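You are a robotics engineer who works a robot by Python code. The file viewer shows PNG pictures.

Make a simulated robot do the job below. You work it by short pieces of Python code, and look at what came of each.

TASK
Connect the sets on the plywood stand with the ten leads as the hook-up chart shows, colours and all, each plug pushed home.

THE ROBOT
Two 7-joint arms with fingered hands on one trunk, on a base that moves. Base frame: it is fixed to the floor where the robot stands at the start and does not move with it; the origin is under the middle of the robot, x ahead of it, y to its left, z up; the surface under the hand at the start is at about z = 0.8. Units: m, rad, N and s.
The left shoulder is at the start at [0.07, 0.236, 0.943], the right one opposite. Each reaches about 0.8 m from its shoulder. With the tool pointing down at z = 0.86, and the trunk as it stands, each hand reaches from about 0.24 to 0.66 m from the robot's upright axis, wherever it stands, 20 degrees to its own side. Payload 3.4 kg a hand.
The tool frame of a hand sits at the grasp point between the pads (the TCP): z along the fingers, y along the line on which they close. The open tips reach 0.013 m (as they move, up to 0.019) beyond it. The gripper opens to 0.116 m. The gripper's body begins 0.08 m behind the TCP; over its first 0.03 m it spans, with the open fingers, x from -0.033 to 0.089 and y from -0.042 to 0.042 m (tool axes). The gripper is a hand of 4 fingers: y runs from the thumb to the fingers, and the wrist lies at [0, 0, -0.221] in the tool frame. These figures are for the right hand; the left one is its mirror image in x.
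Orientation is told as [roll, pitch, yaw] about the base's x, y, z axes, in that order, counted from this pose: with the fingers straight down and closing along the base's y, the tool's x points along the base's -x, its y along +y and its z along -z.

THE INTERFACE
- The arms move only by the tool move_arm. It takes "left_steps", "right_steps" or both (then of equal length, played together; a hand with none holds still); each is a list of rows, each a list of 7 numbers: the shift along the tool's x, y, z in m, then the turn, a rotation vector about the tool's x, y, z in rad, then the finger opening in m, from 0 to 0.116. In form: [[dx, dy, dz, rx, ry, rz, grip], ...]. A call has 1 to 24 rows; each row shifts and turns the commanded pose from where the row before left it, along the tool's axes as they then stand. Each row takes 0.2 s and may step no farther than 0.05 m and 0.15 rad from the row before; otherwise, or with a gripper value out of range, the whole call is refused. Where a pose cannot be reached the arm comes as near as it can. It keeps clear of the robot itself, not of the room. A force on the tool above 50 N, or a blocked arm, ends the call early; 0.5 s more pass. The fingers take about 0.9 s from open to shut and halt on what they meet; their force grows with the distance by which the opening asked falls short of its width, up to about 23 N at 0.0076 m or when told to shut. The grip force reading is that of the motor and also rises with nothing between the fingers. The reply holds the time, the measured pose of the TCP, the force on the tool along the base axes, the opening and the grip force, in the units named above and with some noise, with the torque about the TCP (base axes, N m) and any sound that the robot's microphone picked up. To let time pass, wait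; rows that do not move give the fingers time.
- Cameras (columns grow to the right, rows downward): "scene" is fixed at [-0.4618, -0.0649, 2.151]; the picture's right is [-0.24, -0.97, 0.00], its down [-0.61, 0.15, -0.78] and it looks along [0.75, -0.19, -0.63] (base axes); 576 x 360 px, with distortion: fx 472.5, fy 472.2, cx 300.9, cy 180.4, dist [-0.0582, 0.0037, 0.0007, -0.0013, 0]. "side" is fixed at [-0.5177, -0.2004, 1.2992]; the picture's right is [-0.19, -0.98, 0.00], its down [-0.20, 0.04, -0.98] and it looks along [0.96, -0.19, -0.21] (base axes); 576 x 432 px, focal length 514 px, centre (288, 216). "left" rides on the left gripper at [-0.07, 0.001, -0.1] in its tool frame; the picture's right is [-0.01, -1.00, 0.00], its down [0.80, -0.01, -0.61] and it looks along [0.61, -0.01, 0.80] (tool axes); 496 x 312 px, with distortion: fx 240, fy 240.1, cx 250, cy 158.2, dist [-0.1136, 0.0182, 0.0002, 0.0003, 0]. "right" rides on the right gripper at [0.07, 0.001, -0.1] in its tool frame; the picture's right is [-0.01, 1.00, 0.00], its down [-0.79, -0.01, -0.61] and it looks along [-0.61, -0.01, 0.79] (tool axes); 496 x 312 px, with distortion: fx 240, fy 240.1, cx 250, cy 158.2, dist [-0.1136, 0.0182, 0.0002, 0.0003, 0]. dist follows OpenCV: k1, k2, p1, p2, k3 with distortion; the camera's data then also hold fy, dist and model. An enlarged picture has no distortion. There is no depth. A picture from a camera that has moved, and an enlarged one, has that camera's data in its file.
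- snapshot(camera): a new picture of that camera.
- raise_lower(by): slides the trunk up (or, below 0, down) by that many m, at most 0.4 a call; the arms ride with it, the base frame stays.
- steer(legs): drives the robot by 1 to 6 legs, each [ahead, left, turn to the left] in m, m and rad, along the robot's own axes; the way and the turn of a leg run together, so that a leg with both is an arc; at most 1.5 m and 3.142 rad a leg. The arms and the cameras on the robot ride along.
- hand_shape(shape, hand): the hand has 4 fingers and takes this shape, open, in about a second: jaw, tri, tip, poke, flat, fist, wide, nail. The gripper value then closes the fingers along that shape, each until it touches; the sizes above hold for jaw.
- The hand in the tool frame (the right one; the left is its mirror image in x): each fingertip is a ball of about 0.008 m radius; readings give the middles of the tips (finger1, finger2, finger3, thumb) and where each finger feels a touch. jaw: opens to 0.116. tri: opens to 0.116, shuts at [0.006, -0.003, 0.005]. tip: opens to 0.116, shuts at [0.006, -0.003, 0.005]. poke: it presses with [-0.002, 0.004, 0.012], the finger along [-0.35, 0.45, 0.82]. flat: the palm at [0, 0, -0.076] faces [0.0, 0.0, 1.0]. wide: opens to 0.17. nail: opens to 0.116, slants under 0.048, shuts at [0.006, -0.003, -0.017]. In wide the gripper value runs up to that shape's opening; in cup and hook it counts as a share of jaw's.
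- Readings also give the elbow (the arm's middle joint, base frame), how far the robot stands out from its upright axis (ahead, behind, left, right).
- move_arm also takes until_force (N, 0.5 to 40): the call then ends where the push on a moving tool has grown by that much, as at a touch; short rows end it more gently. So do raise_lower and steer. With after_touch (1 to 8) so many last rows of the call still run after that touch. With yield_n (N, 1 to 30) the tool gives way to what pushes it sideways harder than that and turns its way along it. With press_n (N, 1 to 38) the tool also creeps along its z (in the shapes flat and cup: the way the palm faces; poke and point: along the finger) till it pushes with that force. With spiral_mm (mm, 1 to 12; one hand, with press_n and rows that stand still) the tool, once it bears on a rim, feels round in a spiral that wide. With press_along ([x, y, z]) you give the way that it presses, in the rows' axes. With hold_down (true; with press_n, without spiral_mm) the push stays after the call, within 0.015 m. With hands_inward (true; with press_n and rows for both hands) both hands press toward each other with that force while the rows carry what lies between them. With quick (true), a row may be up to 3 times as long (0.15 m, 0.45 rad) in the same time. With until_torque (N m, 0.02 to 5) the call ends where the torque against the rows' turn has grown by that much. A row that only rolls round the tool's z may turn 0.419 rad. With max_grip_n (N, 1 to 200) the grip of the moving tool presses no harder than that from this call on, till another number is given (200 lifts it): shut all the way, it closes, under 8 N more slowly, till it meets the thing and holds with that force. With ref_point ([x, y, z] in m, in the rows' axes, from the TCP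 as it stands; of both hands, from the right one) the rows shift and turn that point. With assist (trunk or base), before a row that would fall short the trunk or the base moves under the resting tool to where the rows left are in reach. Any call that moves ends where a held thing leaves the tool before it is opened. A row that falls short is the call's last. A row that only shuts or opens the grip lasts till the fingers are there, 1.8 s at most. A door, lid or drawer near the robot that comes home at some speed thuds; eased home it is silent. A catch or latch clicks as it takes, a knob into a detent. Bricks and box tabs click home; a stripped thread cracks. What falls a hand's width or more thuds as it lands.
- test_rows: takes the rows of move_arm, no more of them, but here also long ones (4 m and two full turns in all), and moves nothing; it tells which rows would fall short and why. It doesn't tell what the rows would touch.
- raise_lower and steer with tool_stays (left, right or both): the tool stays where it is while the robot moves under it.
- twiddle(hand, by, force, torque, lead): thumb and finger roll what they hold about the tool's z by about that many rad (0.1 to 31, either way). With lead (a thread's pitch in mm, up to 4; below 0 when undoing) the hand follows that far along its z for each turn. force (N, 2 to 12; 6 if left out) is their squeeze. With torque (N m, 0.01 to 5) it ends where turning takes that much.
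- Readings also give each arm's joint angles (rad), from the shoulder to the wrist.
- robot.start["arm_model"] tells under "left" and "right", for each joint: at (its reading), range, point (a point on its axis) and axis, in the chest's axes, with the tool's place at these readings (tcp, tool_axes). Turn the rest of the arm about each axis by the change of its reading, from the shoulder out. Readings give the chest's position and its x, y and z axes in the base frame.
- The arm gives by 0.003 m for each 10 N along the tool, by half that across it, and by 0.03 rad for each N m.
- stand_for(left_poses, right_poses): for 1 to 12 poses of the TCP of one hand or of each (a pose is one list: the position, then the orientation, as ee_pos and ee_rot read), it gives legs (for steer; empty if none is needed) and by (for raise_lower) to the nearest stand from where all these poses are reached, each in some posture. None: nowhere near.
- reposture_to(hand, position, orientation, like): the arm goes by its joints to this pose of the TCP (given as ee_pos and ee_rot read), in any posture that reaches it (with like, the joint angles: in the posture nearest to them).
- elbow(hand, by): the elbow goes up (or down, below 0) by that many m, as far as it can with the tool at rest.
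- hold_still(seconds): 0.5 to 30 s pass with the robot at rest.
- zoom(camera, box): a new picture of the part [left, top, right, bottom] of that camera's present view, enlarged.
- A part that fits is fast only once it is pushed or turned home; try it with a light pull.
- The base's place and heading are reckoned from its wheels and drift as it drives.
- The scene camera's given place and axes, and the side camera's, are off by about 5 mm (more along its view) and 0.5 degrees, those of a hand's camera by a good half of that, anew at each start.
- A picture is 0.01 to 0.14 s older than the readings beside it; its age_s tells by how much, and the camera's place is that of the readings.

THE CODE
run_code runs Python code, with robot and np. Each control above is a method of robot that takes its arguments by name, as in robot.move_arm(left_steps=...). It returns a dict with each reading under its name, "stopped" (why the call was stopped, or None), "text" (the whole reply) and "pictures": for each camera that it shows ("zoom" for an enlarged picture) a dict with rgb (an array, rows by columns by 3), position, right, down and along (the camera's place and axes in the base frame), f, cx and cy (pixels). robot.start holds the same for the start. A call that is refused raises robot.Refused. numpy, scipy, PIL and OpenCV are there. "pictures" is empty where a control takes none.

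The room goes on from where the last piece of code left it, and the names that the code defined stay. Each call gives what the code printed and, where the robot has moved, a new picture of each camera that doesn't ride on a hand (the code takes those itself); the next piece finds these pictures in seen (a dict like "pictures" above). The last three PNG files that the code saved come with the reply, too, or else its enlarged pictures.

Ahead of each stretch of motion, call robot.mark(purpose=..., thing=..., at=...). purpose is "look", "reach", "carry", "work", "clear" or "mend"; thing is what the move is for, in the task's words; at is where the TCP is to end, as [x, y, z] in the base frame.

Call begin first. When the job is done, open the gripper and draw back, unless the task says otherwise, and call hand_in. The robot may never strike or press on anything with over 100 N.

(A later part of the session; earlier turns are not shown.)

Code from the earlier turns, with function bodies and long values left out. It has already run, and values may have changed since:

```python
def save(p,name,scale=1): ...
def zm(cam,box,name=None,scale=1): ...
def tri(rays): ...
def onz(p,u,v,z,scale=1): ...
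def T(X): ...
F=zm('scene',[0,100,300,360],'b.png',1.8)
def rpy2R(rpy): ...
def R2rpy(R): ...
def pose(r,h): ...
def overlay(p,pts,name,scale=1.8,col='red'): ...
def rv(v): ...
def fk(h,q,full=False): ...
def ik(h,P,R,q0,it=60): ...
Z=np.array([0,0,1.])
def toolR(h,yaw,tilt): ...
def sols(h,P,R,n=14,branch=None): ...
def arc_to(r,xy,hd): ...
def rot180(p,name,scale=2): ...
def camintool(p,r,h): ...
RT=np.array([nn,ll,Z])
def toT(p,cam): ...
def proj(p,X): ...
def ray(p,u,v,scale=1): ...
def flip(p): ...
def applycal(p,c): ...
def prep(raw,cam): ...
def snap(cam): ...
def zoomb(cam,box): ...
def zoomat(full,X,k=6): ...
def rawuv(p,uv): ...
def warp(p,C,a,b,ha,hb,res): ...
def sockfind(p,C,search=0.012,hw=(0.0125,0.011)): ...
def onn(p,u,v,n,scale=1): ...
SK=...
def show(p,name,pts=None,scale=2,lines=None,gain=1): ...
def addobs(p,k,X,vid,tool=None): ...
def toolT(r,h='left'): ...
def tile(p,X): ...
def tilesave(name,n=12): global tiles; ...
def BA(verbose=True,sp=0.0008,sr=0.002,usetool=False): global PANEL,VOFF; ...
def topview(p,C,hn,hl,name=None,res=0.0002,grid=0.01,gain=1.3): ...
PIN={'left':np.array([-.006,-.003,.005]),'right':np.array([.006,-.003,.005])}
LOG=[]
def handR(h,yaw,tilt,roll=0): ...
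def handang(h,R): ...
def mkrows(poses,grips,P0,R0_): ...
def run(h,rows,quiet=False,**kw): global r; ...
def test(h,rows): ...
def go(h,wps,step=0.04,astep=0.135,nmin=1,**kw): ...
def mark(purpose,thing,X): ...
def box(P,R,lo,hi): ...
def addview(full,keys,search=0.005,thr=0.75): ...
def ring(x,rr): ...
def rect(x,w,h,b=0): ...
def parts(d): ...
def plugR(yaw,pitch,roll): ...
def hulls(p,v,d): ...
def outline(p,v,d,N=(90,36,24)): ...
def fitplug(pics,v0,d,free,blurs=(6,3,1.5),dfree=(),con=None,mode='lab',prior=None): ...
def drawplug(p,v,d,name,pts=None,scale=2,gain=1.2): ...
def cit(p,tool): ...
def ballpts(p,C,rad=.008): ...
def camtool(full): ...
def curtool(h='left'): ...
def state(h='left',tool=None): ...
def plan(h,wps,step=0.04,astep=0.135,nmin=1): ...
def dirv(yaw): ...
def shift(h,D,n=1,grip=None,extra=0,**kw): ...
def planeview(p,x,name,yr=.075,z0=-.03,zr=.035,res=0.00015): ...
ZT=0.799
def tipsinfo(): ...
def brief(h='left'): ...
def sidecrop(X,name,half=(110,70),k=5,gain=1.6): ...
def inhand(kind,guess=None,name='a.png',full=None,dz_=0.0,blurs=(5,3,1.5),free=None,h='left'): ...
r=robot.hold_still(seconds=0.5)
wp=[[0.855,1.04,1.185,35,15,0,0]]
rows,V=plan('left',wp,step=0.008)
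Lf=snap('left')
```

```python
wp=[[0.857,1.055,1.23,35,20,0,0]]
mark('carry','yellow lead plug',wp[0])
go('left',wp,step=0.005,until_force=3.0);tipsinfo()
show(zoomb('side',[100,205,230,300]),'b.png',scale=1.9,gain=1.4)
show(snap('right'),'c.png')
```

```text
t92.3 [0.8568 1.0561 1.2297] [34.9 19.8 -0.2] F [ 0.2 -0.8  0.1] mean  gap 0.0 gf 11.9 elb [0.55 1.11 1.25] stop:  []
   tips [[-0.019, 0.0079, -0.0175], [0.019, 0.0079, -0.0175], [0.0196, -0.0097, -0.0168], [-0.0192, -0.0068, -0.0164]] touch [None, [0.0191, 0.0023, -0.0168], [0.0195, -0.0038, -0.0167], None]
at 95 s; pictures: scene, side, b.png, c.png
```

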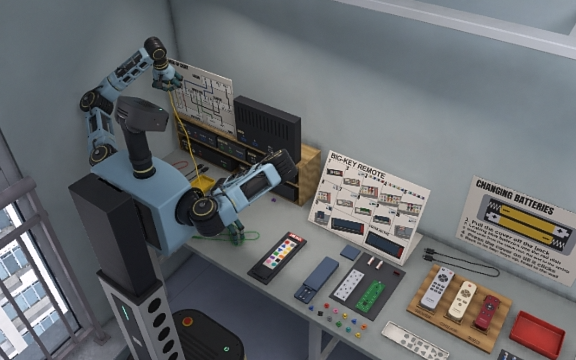

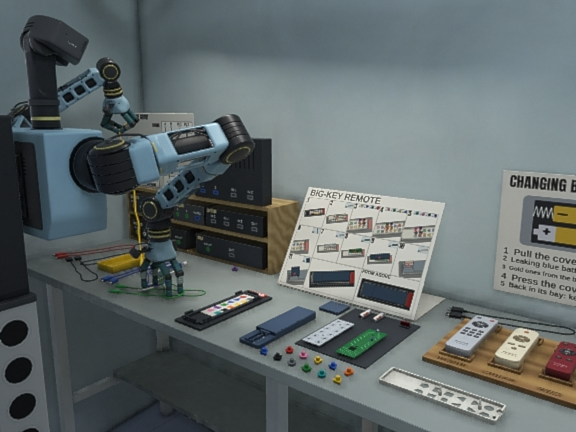

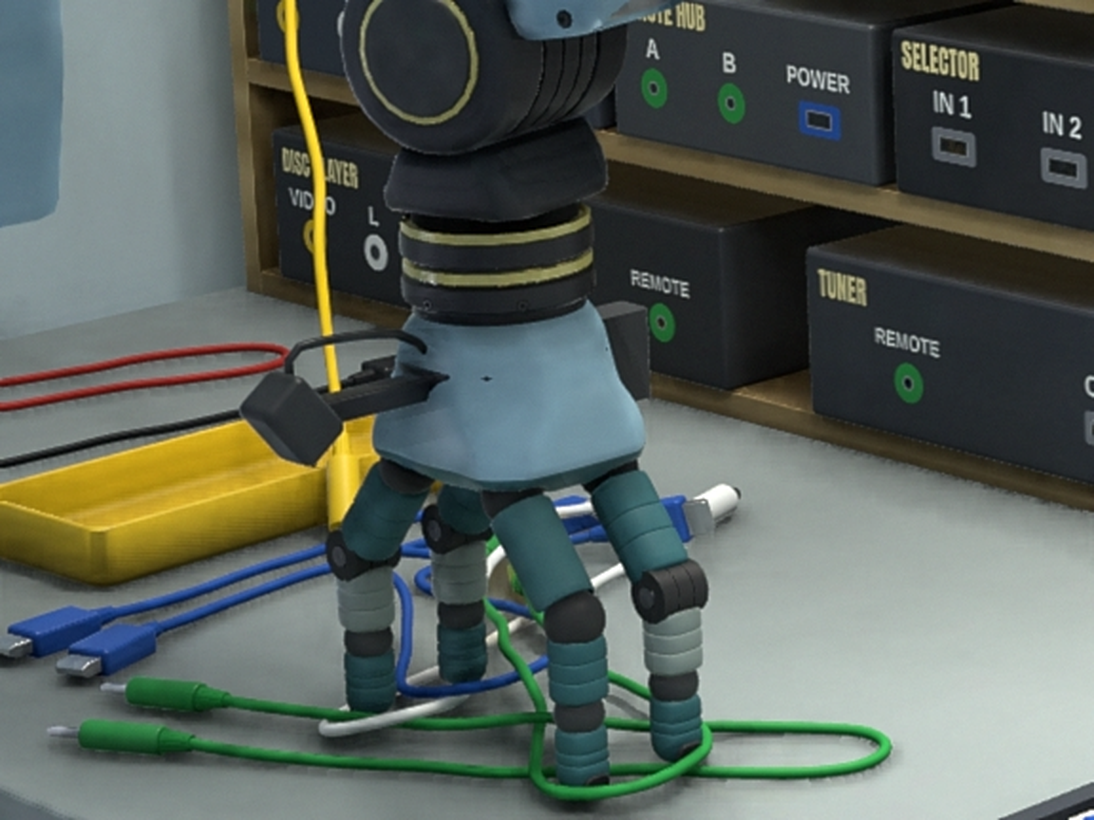

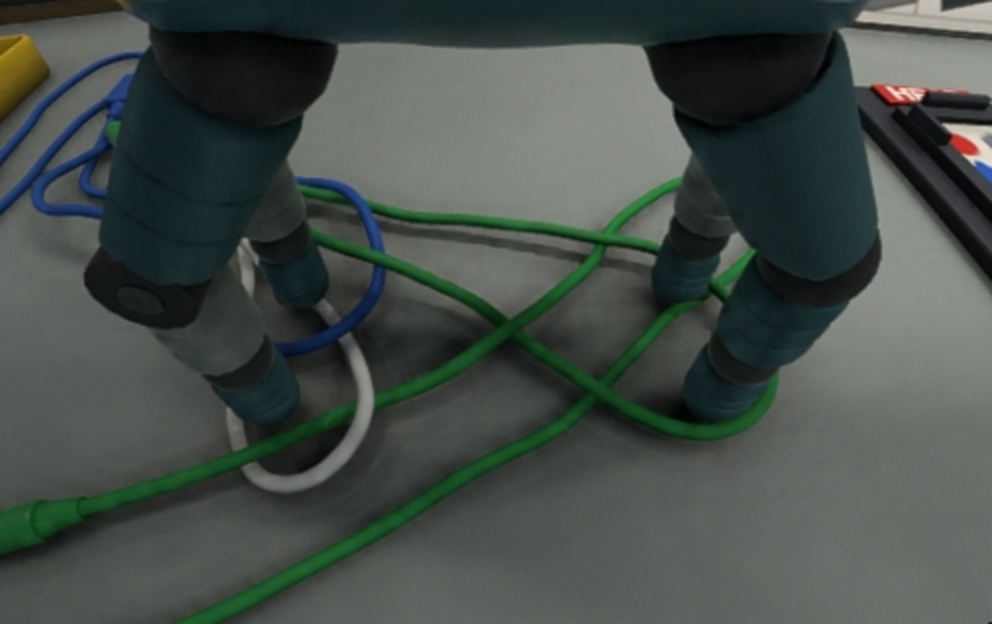

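```python
Ft=prep(F,'scene');F2=prep(robot.start['pictures']['scene'],'scene')
for nm,(u,v_) in {'wall floor':(330,535),'wall floor2':(490,378),'wall floor3':(400,465)}.items(): print(nm,onz(Ft,u,v_,0,1.8))
for nm,(u,v_) in {'tab corner':(282,237),'tab left back':(452,122),'edge':(622,425)}.items(): print(nm,onz(Ft,u,v_,ZT,1.8))
Lf=snap('left');P,R=camtool(Lf)
for u,w in ((175,285),(860,310),(852,250)):
    o,d=ray(Lf,u,w,2);ot=R.T@(o-P);dt=R.T@d;print(ot+dt*(-.019-ot[0])/dt[0])
show(zoomb('scene',[90,150,210,330]),'a.png',scale=1.9,gain=1.6)
show(zoomb('side',[0,170,150,400]),'b.png',scale=1.9,gain=1.8)
pz=zoomat(Lf,np.array([.88,1.17,.82]),3);show(pz,'c.png',gain=1.8,pts={'1.18':[.85,1.18,ZT],'1.2':[.85,1.2,ZT]})
```

```text
wall floor [0.3962 1.1896 0.    ]
wall floor2 [0.9159 1.2383 0.    ]
wall floor3 [0.6095 1.2123 0.    ]
tab corner [0.5051 1.1671 0.799 ]
tab left back [0.9212 1.1859 0.799 ]
edge [0.5439 0.4037 0.799 ]
[-0.019  -0.0616 -0.0397]
[-0.019   0.0687 -0.0341]
[-0.019   0.0566 -0.0503]
at 95 s; pictures: a.png, b.png, c.png
```

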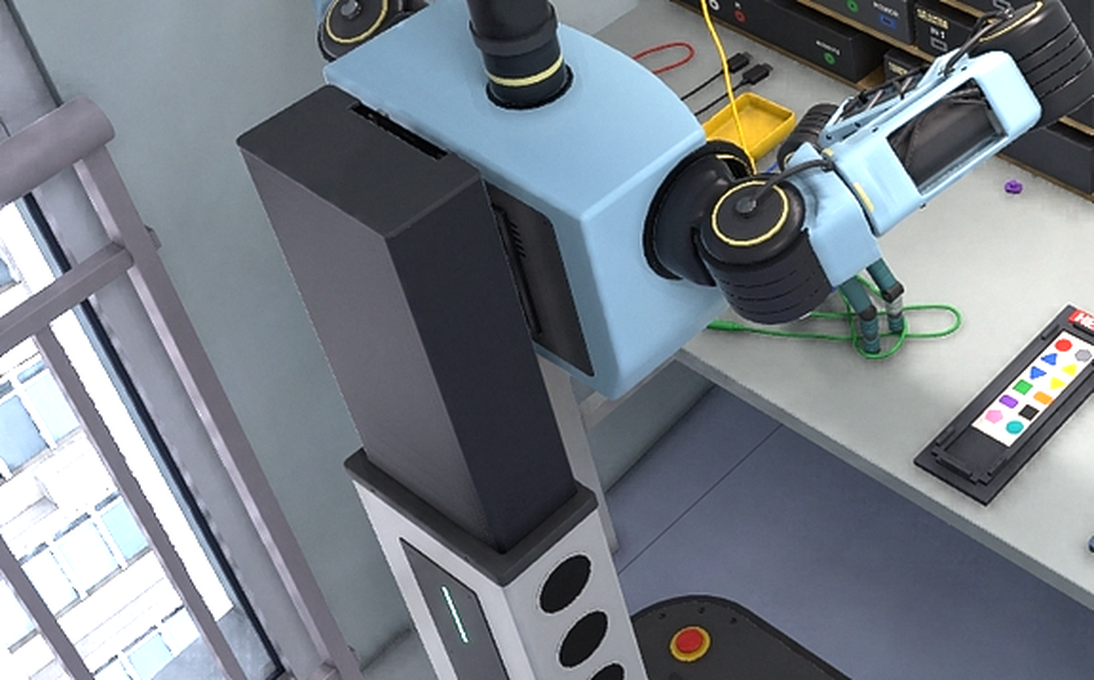

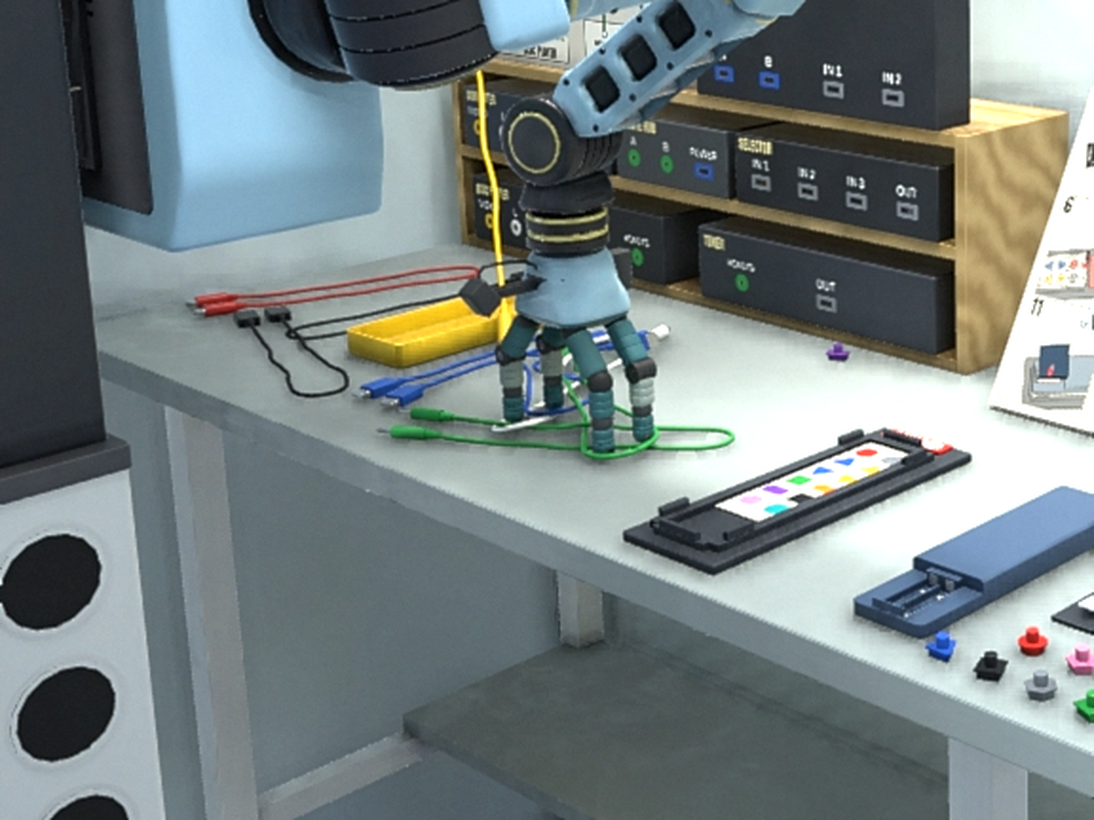

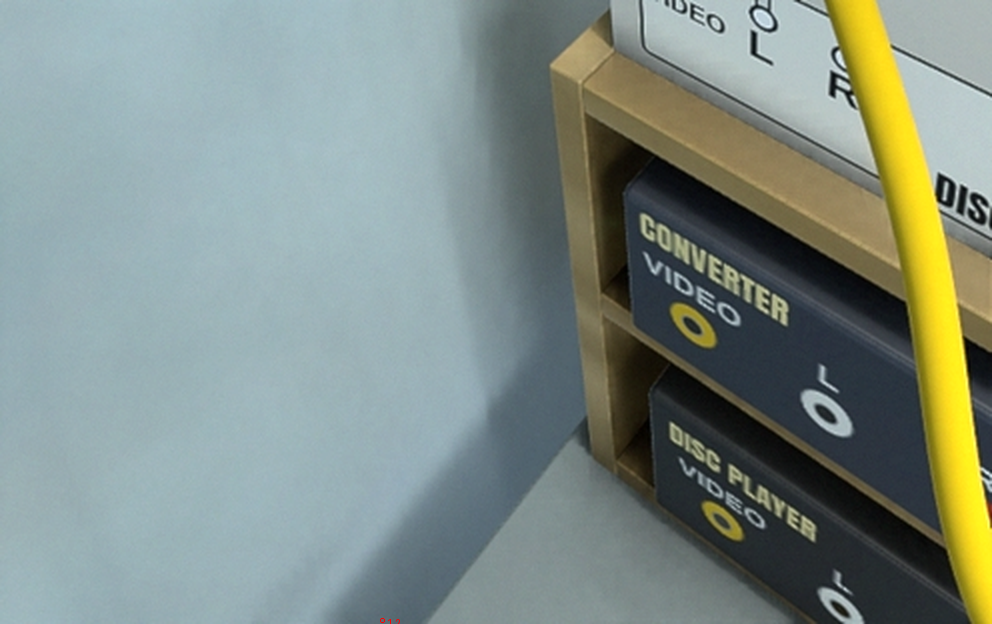

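```python
wp=[[0.663,0.589,0.87,0,0,0,0.10],[0.70,0.55,0.98,30,3,0,0.116],[0.775,0.45,1.10,72,12,0,0.116]]
rows,V=plan('right',wp);print(len(rows),test('right',rows)[:150])
mark('clear','the other leads of the pile',wp[-1])
go('right',wp)
Rf=snap('right');show(Rf,'a.png',SK,gain=1.2)
Rz3=zoomat(Rf,np.array([.73,.72,.8]),3);show(Rz3,'b.png',gain=1.3)
show(zoomb('side',[90,235,220,320]),'c.png',scale=1.9,gain=1.4)
```

```text
13 every row is in reach
right fingertips at the last pose, as now bent (base frame): [[0.789, -0.259, 1.092], [0.823, -0.245, 1.1], [0.867, -0.348, 1.09
t98.4 [0.7741 0.4476 1.0995] [72.1 11.9  0.1] F [-0.1 -0.6  0.5] mean  gap 0.1147 gf 0.0 elb [0.54 0.18 1.26] stop:  []
at 98 s; pictures: scene, side, a.png, b.png, c.png
```

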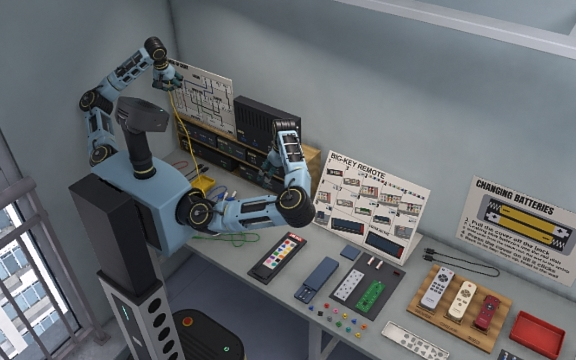

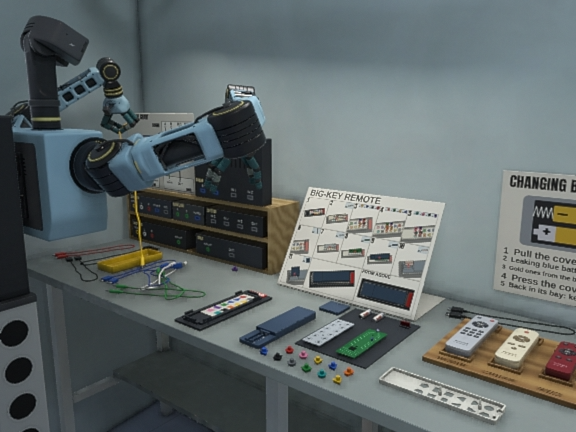

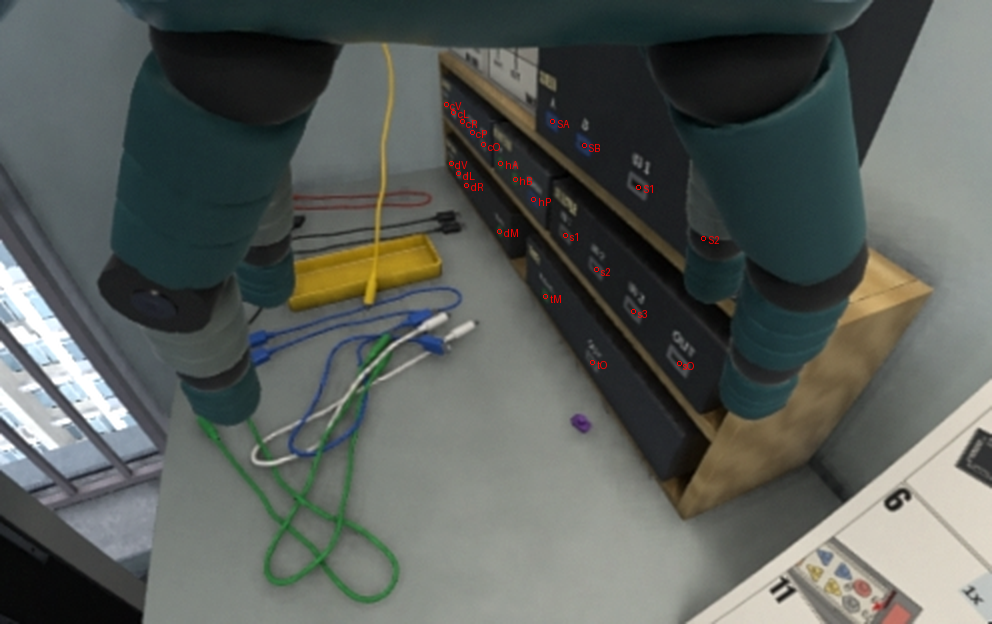

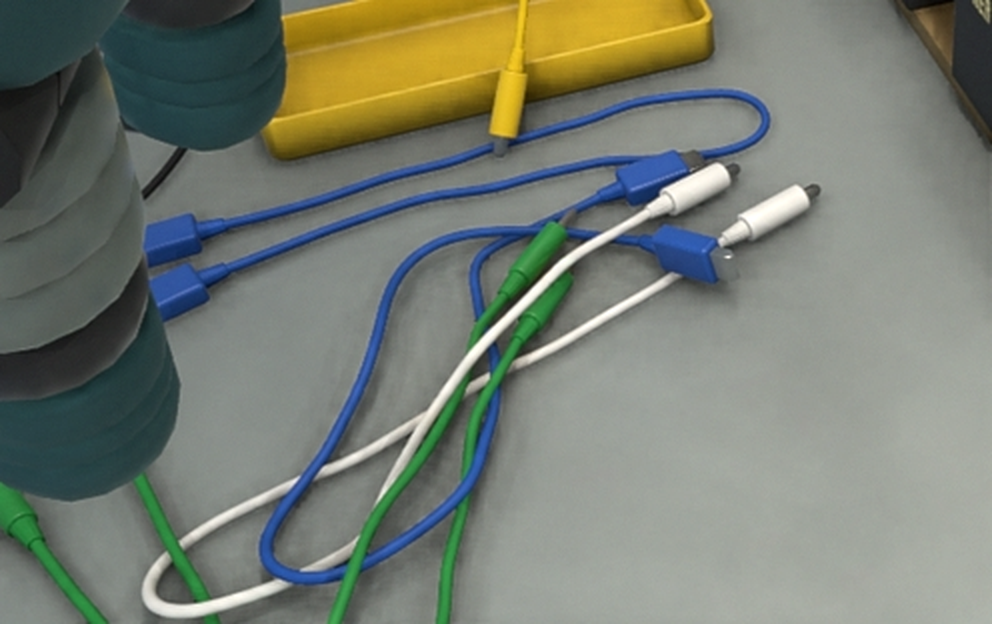

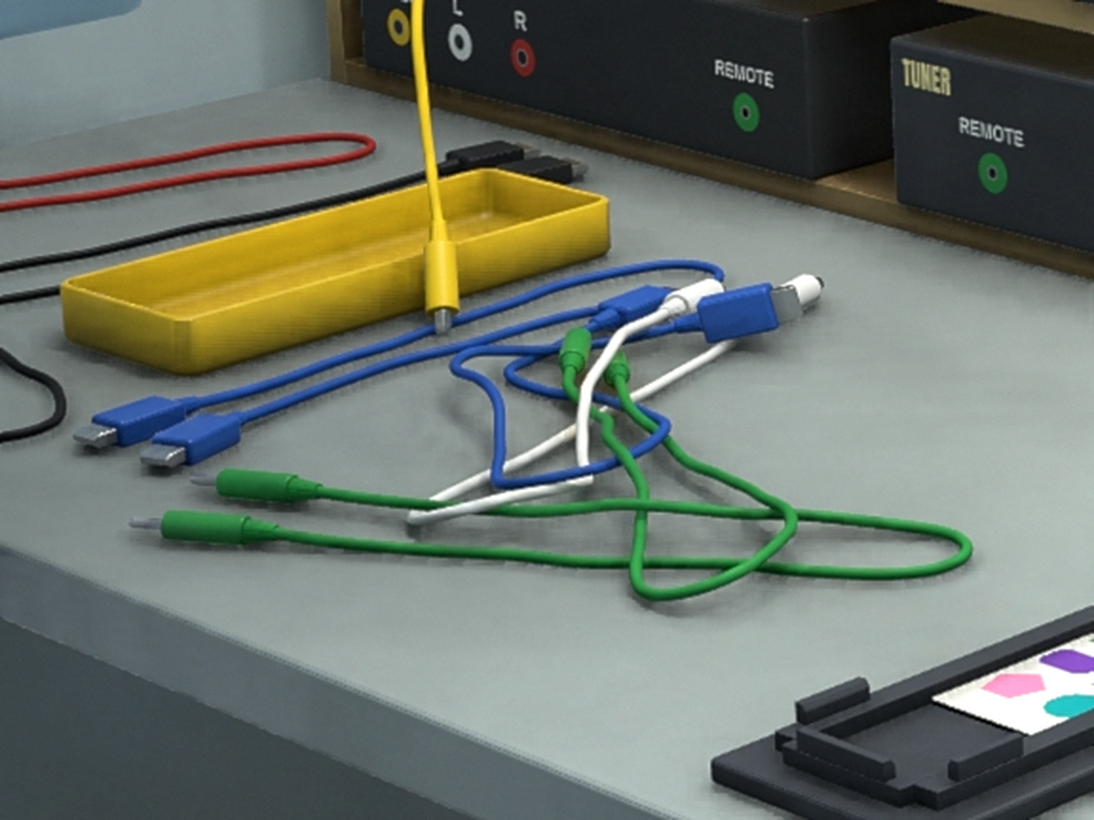

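```python
wp=[[0.82,0.93,1.32,25,28,0,0],[0.83,0.93,1.375,15,32,0,0],[0.85,1.035,1.375,3,32,0,0]]
rows,V=plan('left',wp,step=0.022);print(len(rows),test('left',rows)[:300])
```

```text
17 every row is in reach
left fingertips at the last pose, as now bent (base frame): [[1.311, 0.05, 1.355], [1.333, 0.026, 1.374], [1.345, 0.038, 1.374], [1.322, 0.06, 1.354]]
at 98 s; pictures: scene, side
```

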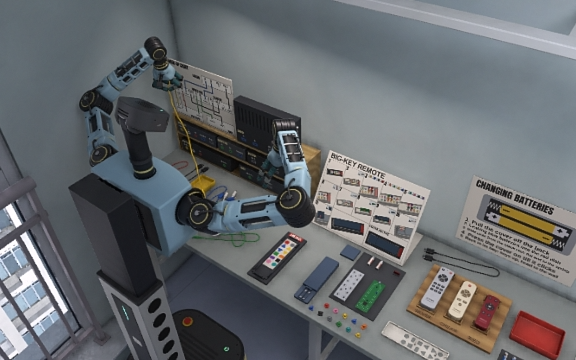

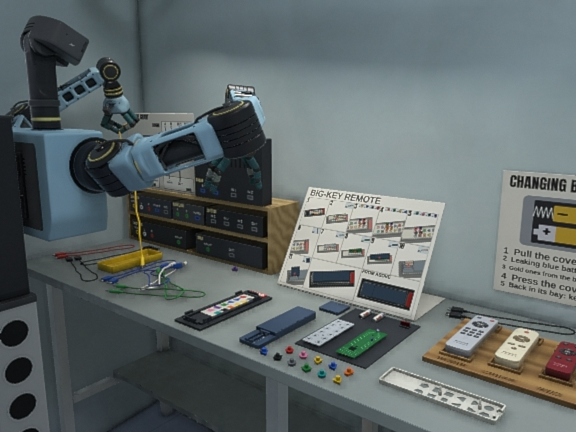

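```python
wp=[[0.80,0.88,1.315,25,28,0,0],[0.81,0.89,1.375,15,32,0,0],[0.85,1.035,1.378,3,32,0,0]]
rows,V=plan('left',wp,step=0.022);t_=test('left',rows);print(len(rows),t_[:60])
if t_.startswith('every'):
    mark('carry','yellow lead',wp[-1]);go('left',wp,step=0.022);tipsinfo()
Rf=snap('right');Rz3=zoomat(Rf,np.array([.78,1.0,.83]),4);show(Rz3,'b.png',gain=1.3)
Dz=zoomb('side',[60,205,180,295]);show(Dz,'c.png',scale=1.8,gain=1.4)
```

```text
21 every row is in reach
left fingertips at the last pose, as n
t103.2 [0.8492 1.0339 1.3779] [ 3.3 32.3  0.1] F [ 0.2 -0.1 -0.4] mean  gap 0.0 gf 12.3 elb [0.52 1.09 1.32] stop:  []
   tips [[-0.019, 0.0079, -0.0175], [0.019, 0.0079, -0.0175], [0.0196, -0.0097, -0.0168], [-0.0192, -0.0068, -0.0164]] touch [None, [0.0199, 0.0023, -0.0173], [0.0189, -0.0031, -0.0168], None]
at 106 s; pictures: scene, side, b.png, c.png
```

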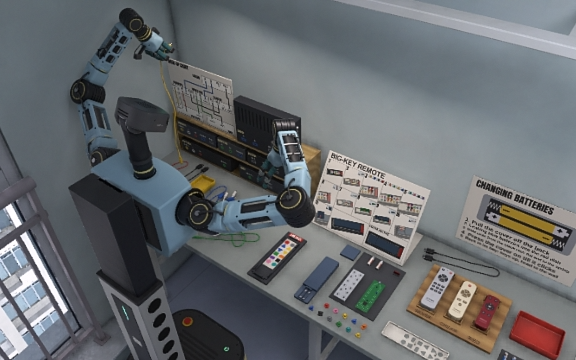

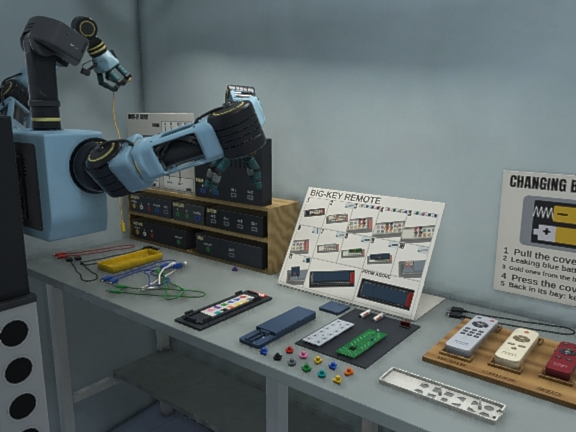

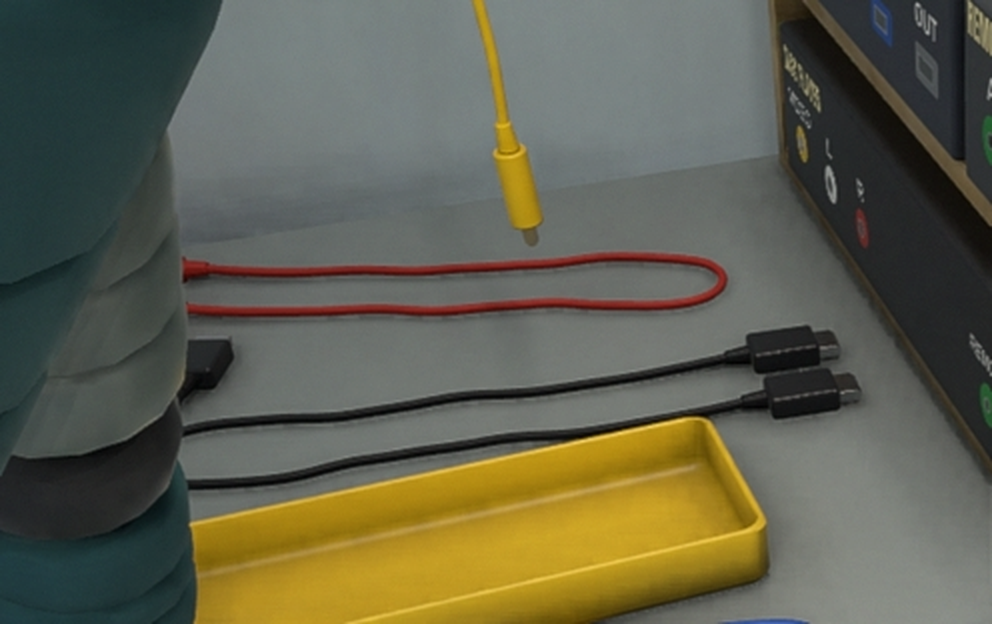

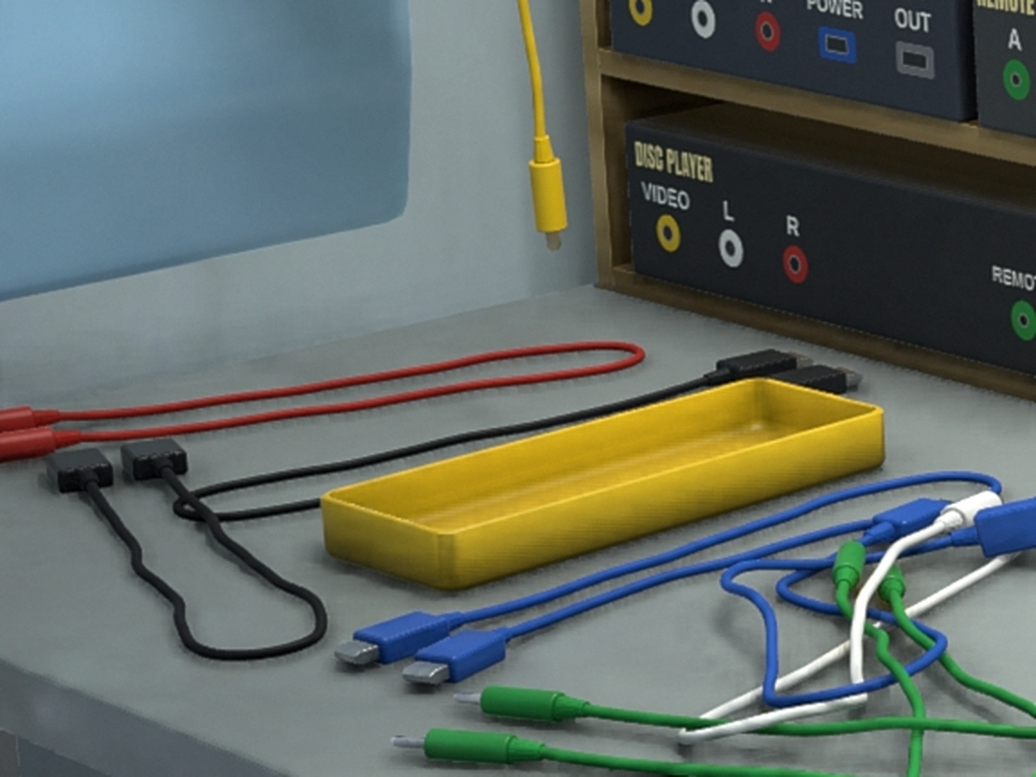

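```python
tipY,e_=tri([ray(Rz3,531,243,2),ray(Dz,555,247,1.8)]);print(tipY,e_)
import re,ast
def parse(t,k):
    m=re.search('^'+k+r': (.*)$',t,re.M);return np.array(ast.literal_eval(m.group(1)))
def chestT(t=None):
    t=t or r['text'];return RT@parse(t,'chest position'),RT@parse(t,'chest axes').T
def swivel(h,q):
    p,R,pts,ax=fk(h,q,True);S,E,W=pts[1],pts[3],pts[5];u=(W-S)/np.linalg.norm(W-S)
    up=Z-u*(Z@u);up/=np.linalg.norm(up);lf=np.cross(up,u);e=E-S-u*((E-S)@u)
    return np.degrees(np.arctan2(e@up,e@lf*(1 if h=='left' else -1))),np.linalg.norm(W-S),W
last=None
for t in LOG:
    q=parse(t,'left_joint angles')
    if last is None or np.abs(q-last).max()>0.15:
        s_,d_,W=swivel('left',q);print(round(s_),round(d_,2),W,q);last=q
def predict(h,V):
    c,Rc=chestT();q=np.array(r[h+'_joint angles']);out=[]
    for v_ in V:
        R=handR(h,*v_[3:6]);P=v_[:3]-R@PIN[h];q,e=ik(h,Rc.T@(P-c),Rc.T@R,q);out.append(np.r_[c+Rc@fk(h,q,True)[2][3],e,q])
    return np.array(out)
wp=[[0.86,1.04,1.315,3,25,0,0],[0.80,1.04,1.25,2,12,0,0],[0.765,1.05,1.13,1,4,0,0],[0.80,1.095,0.97,1,2,0,0],[0.862,1.11,0.85,1.3,1,0,0]]
rows,V=plan('left',wp,step=0.03);print(len(rows));print(predict('left',V)[::2].round(2))
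```

```text
[0.7892 0.9819 0.8727] [0.0023833737966734523, 0.0023833737966736618]
15 0.42 [ 0.3322 -0.077  -0.09  ] [ 1.637  0.005 -1.902  1.721  1.019 -1.367  0.307]
5 0.49 [ 0.424  -0.0846 -0.1009] [ 1.461 -0.031 -1.77   1.325  1.459 -1.344 -0.169]
3 0.41 [ 0.3969  0.0238 -0.1048] [ 1.45   0.384 -1.77   1.791  1.41  -1.407  1.798]
1 0.41 [ 0.395   0.0502 -0.1568] [ 1.337  0.45  -1.808  1.78   1.283 -1.292  1.609]
3 0.4 [ 0.4511  0.1372 -0.0379] [ 1.548  0.719 -1.663  1.829  1.525 -1.468  0.656]
-1 0.41 [0.4719 0.2282 0.0628] [ 1.688  0.923 -1.529  1.775  1.667 -1.688 -0.031]
-6 0.45 [0.487  0.3111 0.1346] [ 1.813  1.005 -1.484  1.583  1.702 -1.861 -0.374]
-11 0.45 [0.4508 0.3432 0.2045] [ 1.962  1.075 -1.445  1.58   1.52  -1.916 -0.518]
-14 0.5 [0.3778 0.3741 0.3667] [ 2.505  0.944 -1.677  1.265  1.696 -1.827 -1.215]
21
[[ 0.52  1.09  1.32  0.    2.48  0.94 -1.69  1.26  1.7  -1.81 -1.21]
 [ 0.53  1.1   1.3   0.    2.4   0.99 -1.73  1.33  1.74 -1.83 -1.2 ]
 [ 0.51  1.12  1.28  0.    2.4   1.1  -1.74  1.49  1.8  -1.94 -1.14]
 [ 0.49  1.14  1.26  0.    2.38  1.22 -1.77  1.66  1.83 -1.96 -1.09]
 [ 0.48  1.15  1.23  0.    2.32  1.34 -1.82  1.8   1.81 -1.92 -1.08]
 [ 0.46  1.16  1.21  0.    2.25  1.42 -1.88  1.88  1.75 -1.82 -1.11]
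 [ 0.46  1.16  1.2   0.    2.16  1.46 -1.96  1.86  1.67 -1.7  -1.17]
 [ 0.47  1.16  1.19  0.    2.06  1.43 -2.03  1.78  1.63 -1.55 -1.24]
 [ 0.49  1.15  1.19  0.    1.95  1.35 -2.1   1.66  1.63 -1.38 -1.29]
 [ 0.53  1.14  1.19  0.    1.81  1.21 -2.14  1.47  1.69 -1.22 -1.35]
 [ 0.56  1.12  1.18  0.    1.69  1.07 -2.15  1.29  1.77 -1.12 -1.41]]
at 108 s; pictures: none, as the robot has not moved
```

```python
mark('carry','yellow lead',[0.86,1.11,0.85])
r=robot.elbow(hand='left',by=0.10);LOG.append(r['text']);brief();print(swivel('left',r['left_joint angles'])[:2],r['left_joint angles'])
wp=[[0.862,1.078,1.31,3,28,0,0],[0.805,1.078,1.24,2,16,0,0],[0.775,1.078,1.13,1,6,0,0],[0.80,1.095,0.98,1,2,0,0],[0.857,1.108,0.865,1.3,1,0,0]]
rows,V=plan('left',wp,step=0.03);print(len(rows),test('left',rows)[:80]);print(predict('left',V)[::2].round(2))
```

```text
t109.2 [0.8499 1.0329 1.3778] [ 3.3 32.1  0.2] F [-0.6 -0.1 -0.2] mean  gap 0.0 gf 12.2 elb [0.47 1.07 1.37] stop:  []
(np.float64(14.095028090592157), np.float64(0.500283990984689)) [2.923, 0.801, -2.389, 1.26, 2.094, -1.569, -1.304]
21 every row is in reach
left fingertips at the last pose, as now bent (base frame)
[[ 0.48  1.07  1.37  0.    2.9   0.81 -2.4   1.25  2.09 -1.55 -1.32]
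 [ 0.48  1.09  1.35  0.    2.87  0.89 -2.44  1.29  2.05 -1.52 -1.37]
 [ 0.47  1.11  1.33  0.    2.91  0.99 -2.5   1.43  2.03 -1.58 -1.34]
 [ 0.46  1.13  1.3   0.    2.93  1.12 -2.48  1.58  1.97 -1.7  -1.28]
 [ 0.45  1.14  1.27  0.    2.93  1.24 -2.53  1.71  1.91 -1.73 -1.24]
 [ 0.45  1.15  1.24  0.    2.85  1.34 -2.53  1.8   1.83 -1.72 -1.21]
 [ 0.46  1.15  1.22  0.    2.71  1.38 -2.53  1.81  1.75 -1.63 -1.22]
 [ 0.47  1.15  1.22  0.    2.53  1.36 -2.53  1.77  1.72 -1.49 -1.26]
 [ 0.49  1.15  1.22  0.    2.33  1.28 -2.53  1.68  1.74 -1.31 -1.29]
 [ 0.53  1.13  1.22  0.    2.12  1.13 -2.52  1.51  1.84 -1.13 -1.36]
 [ 0.56  1.11  1.21  0.    1.94  1.01 -2.49  1.34  1.93 -1.04 -1.43]]
at 109 s; pictures: scene, side
```

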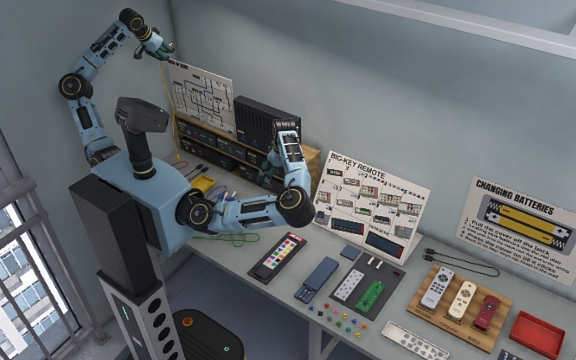

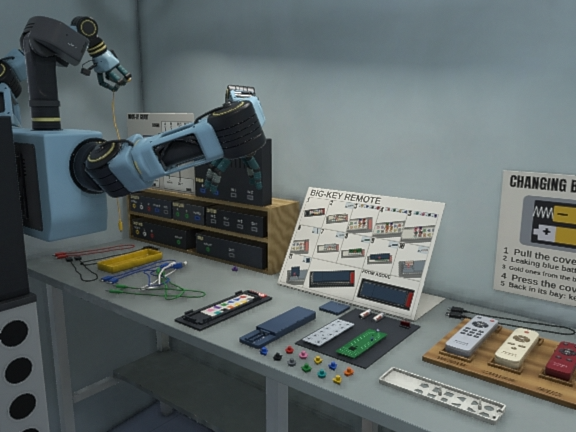

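```python
r=robot.steer(legs=[[0.0,-0.055,0.0]],tool_stays='both');LOG.append(r['text']);brief();brief('right');print(T(np.r_[r['robot x, y, heading'][:2],0]),r['robot x, y, heading'][2])
rows,V=plan('left',wp,step=0.03);print(len(rows),test('left',rows)[:80]);print(predict('left',V)[::2].round(2))
```

```text
t111.3 [0.8482 1.0349 1.3778] [ 3.3 32.2  0.2] F [0.1 0.3 0.1] mean  gap 0.0 gf 12.3 elb [0.47 1.02 1.36] stop:  []
t111.3 [0.7756 0.4507 1.0985] [72.3 11.9  0.2] F [ 0.5  0.1 -1. ] mean  gap 0.1147 gf 0.0 elb [0.57 0.15 1.28] stop:  []
[0.3458 0.5949 0.    ] -0.845
21 every row is in reach
left fingertips at the last pose, as now bent (base frame)
[[ 0.48  1.03  1.36  0.    2.87  0.84 -2.41  1.12  2.07 -1.58 -1.47]
 [ 0.48  1.04  1.34  0.    2.82  0.92 -2.45  1.13  2.04 -1.55 -1.53]
 [ 0.47  1.06  1.32  0.    2.88  1.01 -2.51  1.28  2.   -1.61 -1.5 ]
 [ 0.46  1.08  1.29  0.    2.93  1.15 -2.52  1.44  1.92 -1.73 -1.44]
 [ 0.45  1.09  1.26  0.    2.91  1.29 -2.52  1.57  1.84 -1.78 -1.4 ]
 [ 0.45  1.1   1.23  0.    2.84  1.39 -2.52  1.66  1.75 -1.77 -1.38]
 [ 0.45  1.1   1.21  0.    2.7   1.43 -2.52  1.67  1.7  -1.67 -1.39]
 [ 0.46  1.1   1.21  0.    2.52  1.4  -2.52  1.62  1.7  -1.52 -1.43]
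 [ 0.48  1.1   1.21  0.    2.31  1.31 -2.52  1.52  1.75 -1.33 -1.47]
 [ 0.53  1.08  1.21  0.    2.08  1.15 -2.52  1.34  1.89 -1.15 -1.54]
 [ 0.56  1.06  1.2   0.    1.88  1.02 -2.47  1.15  2.02 -1.07 -1.62]]
at 111 s; pictures: scene, side
```

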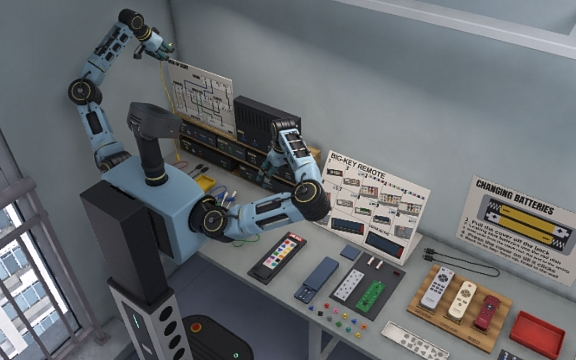

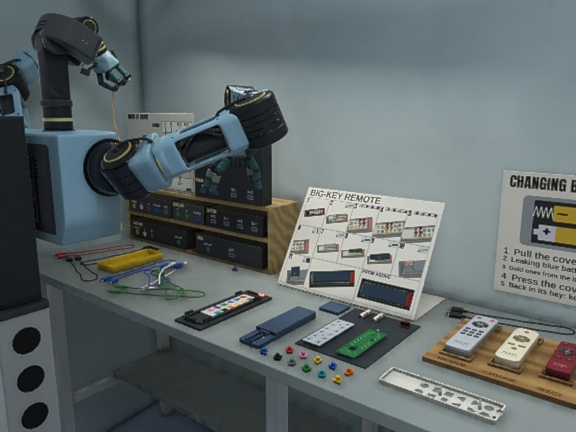

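```python
wp[-1]=[0.861,1.110,0.838,1.3,1,0,0]
mark('carry','yellow lead plug to DISC PLAYER VIDEO',wp[-1])
go('left',wp,step=0.028);tipsinfo();print(r['left_joint angles'])
Lf=snap('left');show(Lf,'a.png',{k:SK[k] for k in('dV','dL','dR')},gain=1.3)
Rf=snap('right');Rz3=zoomat(Rf,np.array([.80,1.08,.82]),4);show(Rz3,'b.png',gain=1.4)
pz=zoomat(Lf,state()[0]+[.025,0,.003],4);show(pz,'c.png',gain=1.5)
```

```text
t116.5 [0.8603 1.1094 0.8361] [ 1.1  1.  -0. ] F [-0.4 -0.  -1.3] mean  gap 0.0 gf 12.0 elb [0.56 1.06 1.16] stop:  []
   tips [[-0.019, 0.0079, -0.0175], [0.0192, 0.0077, -0.0176], [0.0196, -0.0097, -0.0168], [-0.0189, -0.007, -0.0179]] touch [None, [0.0187, 0.0028, -0.0172], [0.0189, -0.0026, -0.0169], None]
[1.618, 1.072, -2.129, 1.084, 1.852, -1.108, -1.627]
at 116 s; pictures: scene, side, a.png, b.png, c.png
```

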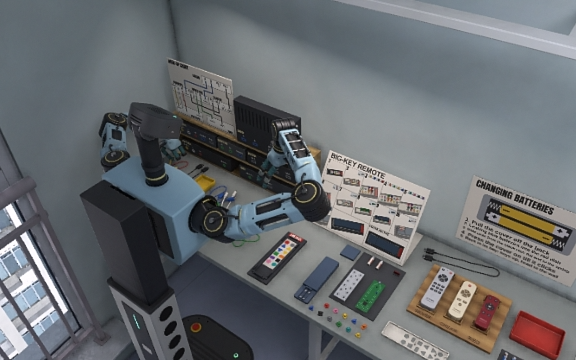

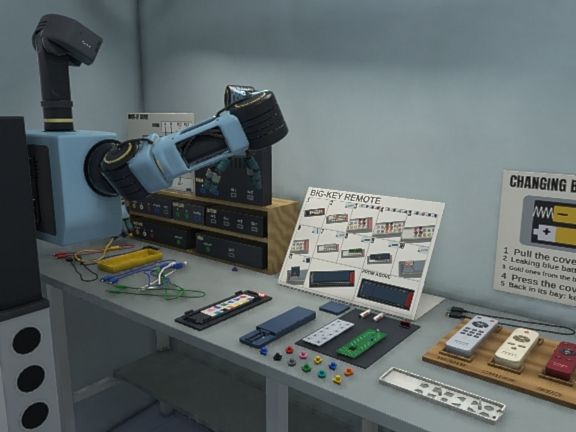

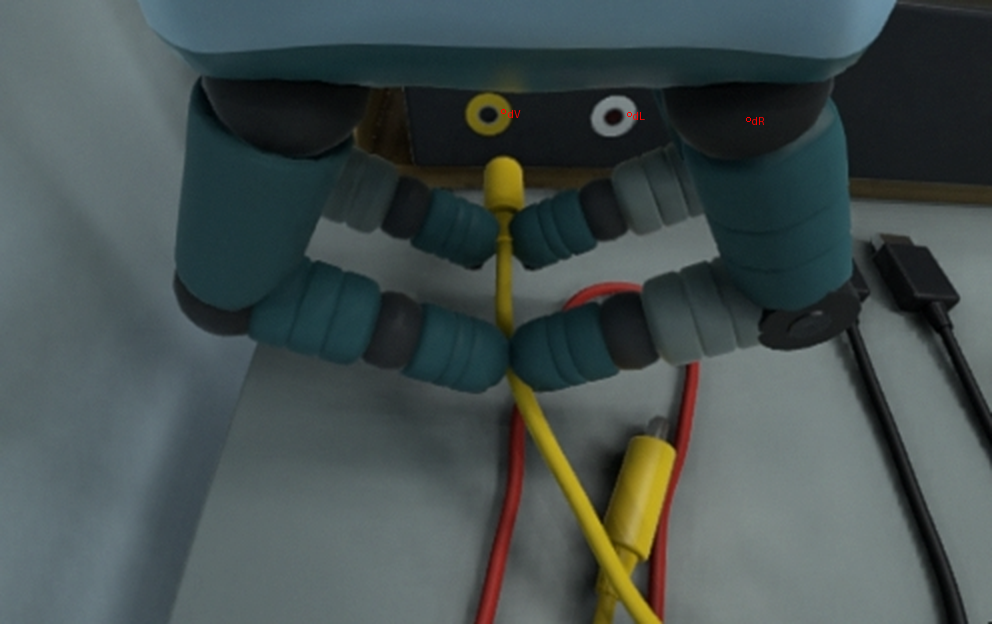

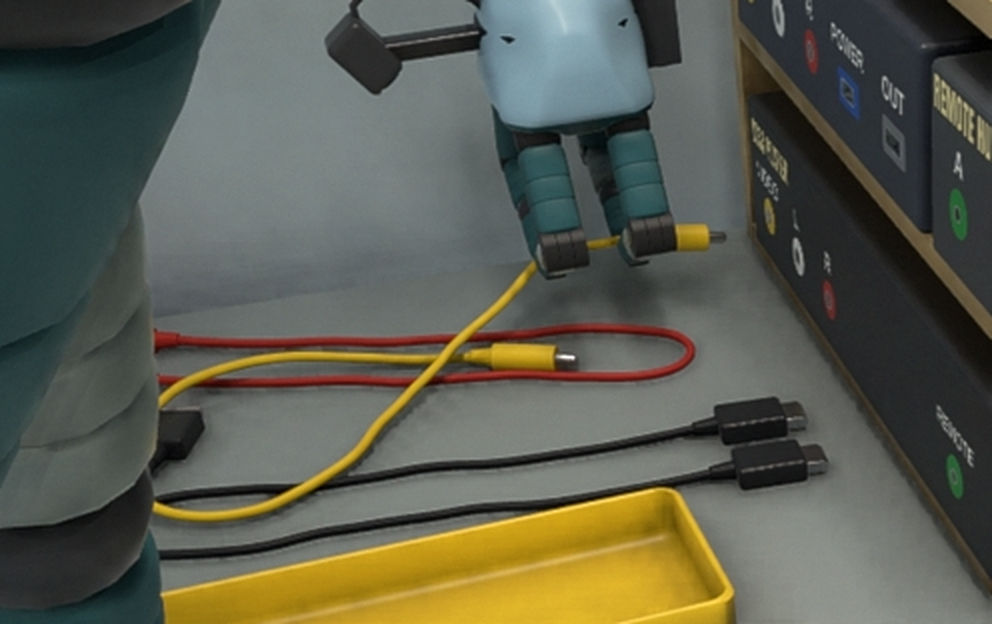

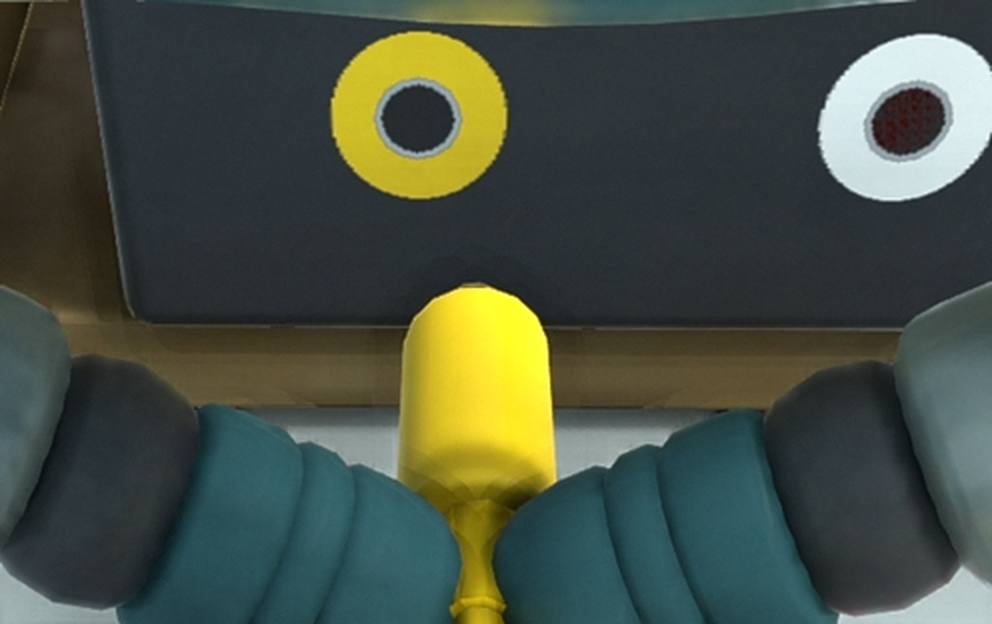

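```python
ODO=np.zeros(3);ODC=np.array([.345,.6,0])
def odoR(): return rv(Z*ODO[2])
def odoP(X): return odoR()@(X-ODC)+ODC+np.r_[ODO[:2],0]
def toT(p,cam):
    q=dict(p);q['cam']=cam
    for k in ('position','right','down','along'): q[k]=RT@np.array(p[k],float)
    for k in ('right','down','along'): q[k]/=np.linalg.norm(q[k])
    if cam in('left','right'):
        q['position']=odoP(q['position'])
        for k in ('right','down','along'): q[k]=odoR()@q[k]
    return q
def _toolT0(r,h='left'):
    P,R=pose(r,h);return odoP(RT@P),odoR()@RT@R
toolT=_toolT0
def sockobs(full,keys,search=0.009,thr=0.7,quiet=True):
    out={}
    for k in keys:
        d=np.linalg.norm(SK[k]-full['position']);p=zoomat(full,SK[k],float(np.clip(d*22,3,6)))
        Y,s_=sockfind(p,SK[k],search,hw=(0.0125,0.0095));tile(p,Y)
        if s_>thr: out[k]=(Y,p)
        if not quiet: print(k,np.round((Y-SK[k])*1000,1),round(s_,2))
    return out
oL=sockobs(Lf,['dV','dL'],quiet=False);oR=sockobs(Rf,['sO','s3','s2','s1','tO','tM','SB','hP'],search=0.012,quiet=False);tilesave('a.png',10)
```

```text
dV [ 0.   5.3 -1.4] 0.94
dL [ 0.   5.3 -1.3] 0.97
sO [0.  2.4 3. ] 0.86
s3 [0.  1.9 2.7] 0.83
s2 [  0.    1.1 -11.2] 0.88
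s1 [  0.    1.3 -11.6] 0.88
tO [0.  1.5 3.1] 0.84
tM [0.  1.3 2.5] 0.81
SB [0.  1.7 1.7] 0.91
hP [0.  1.4 1.9] 0.91
at 116 s; pictures: a.png
```

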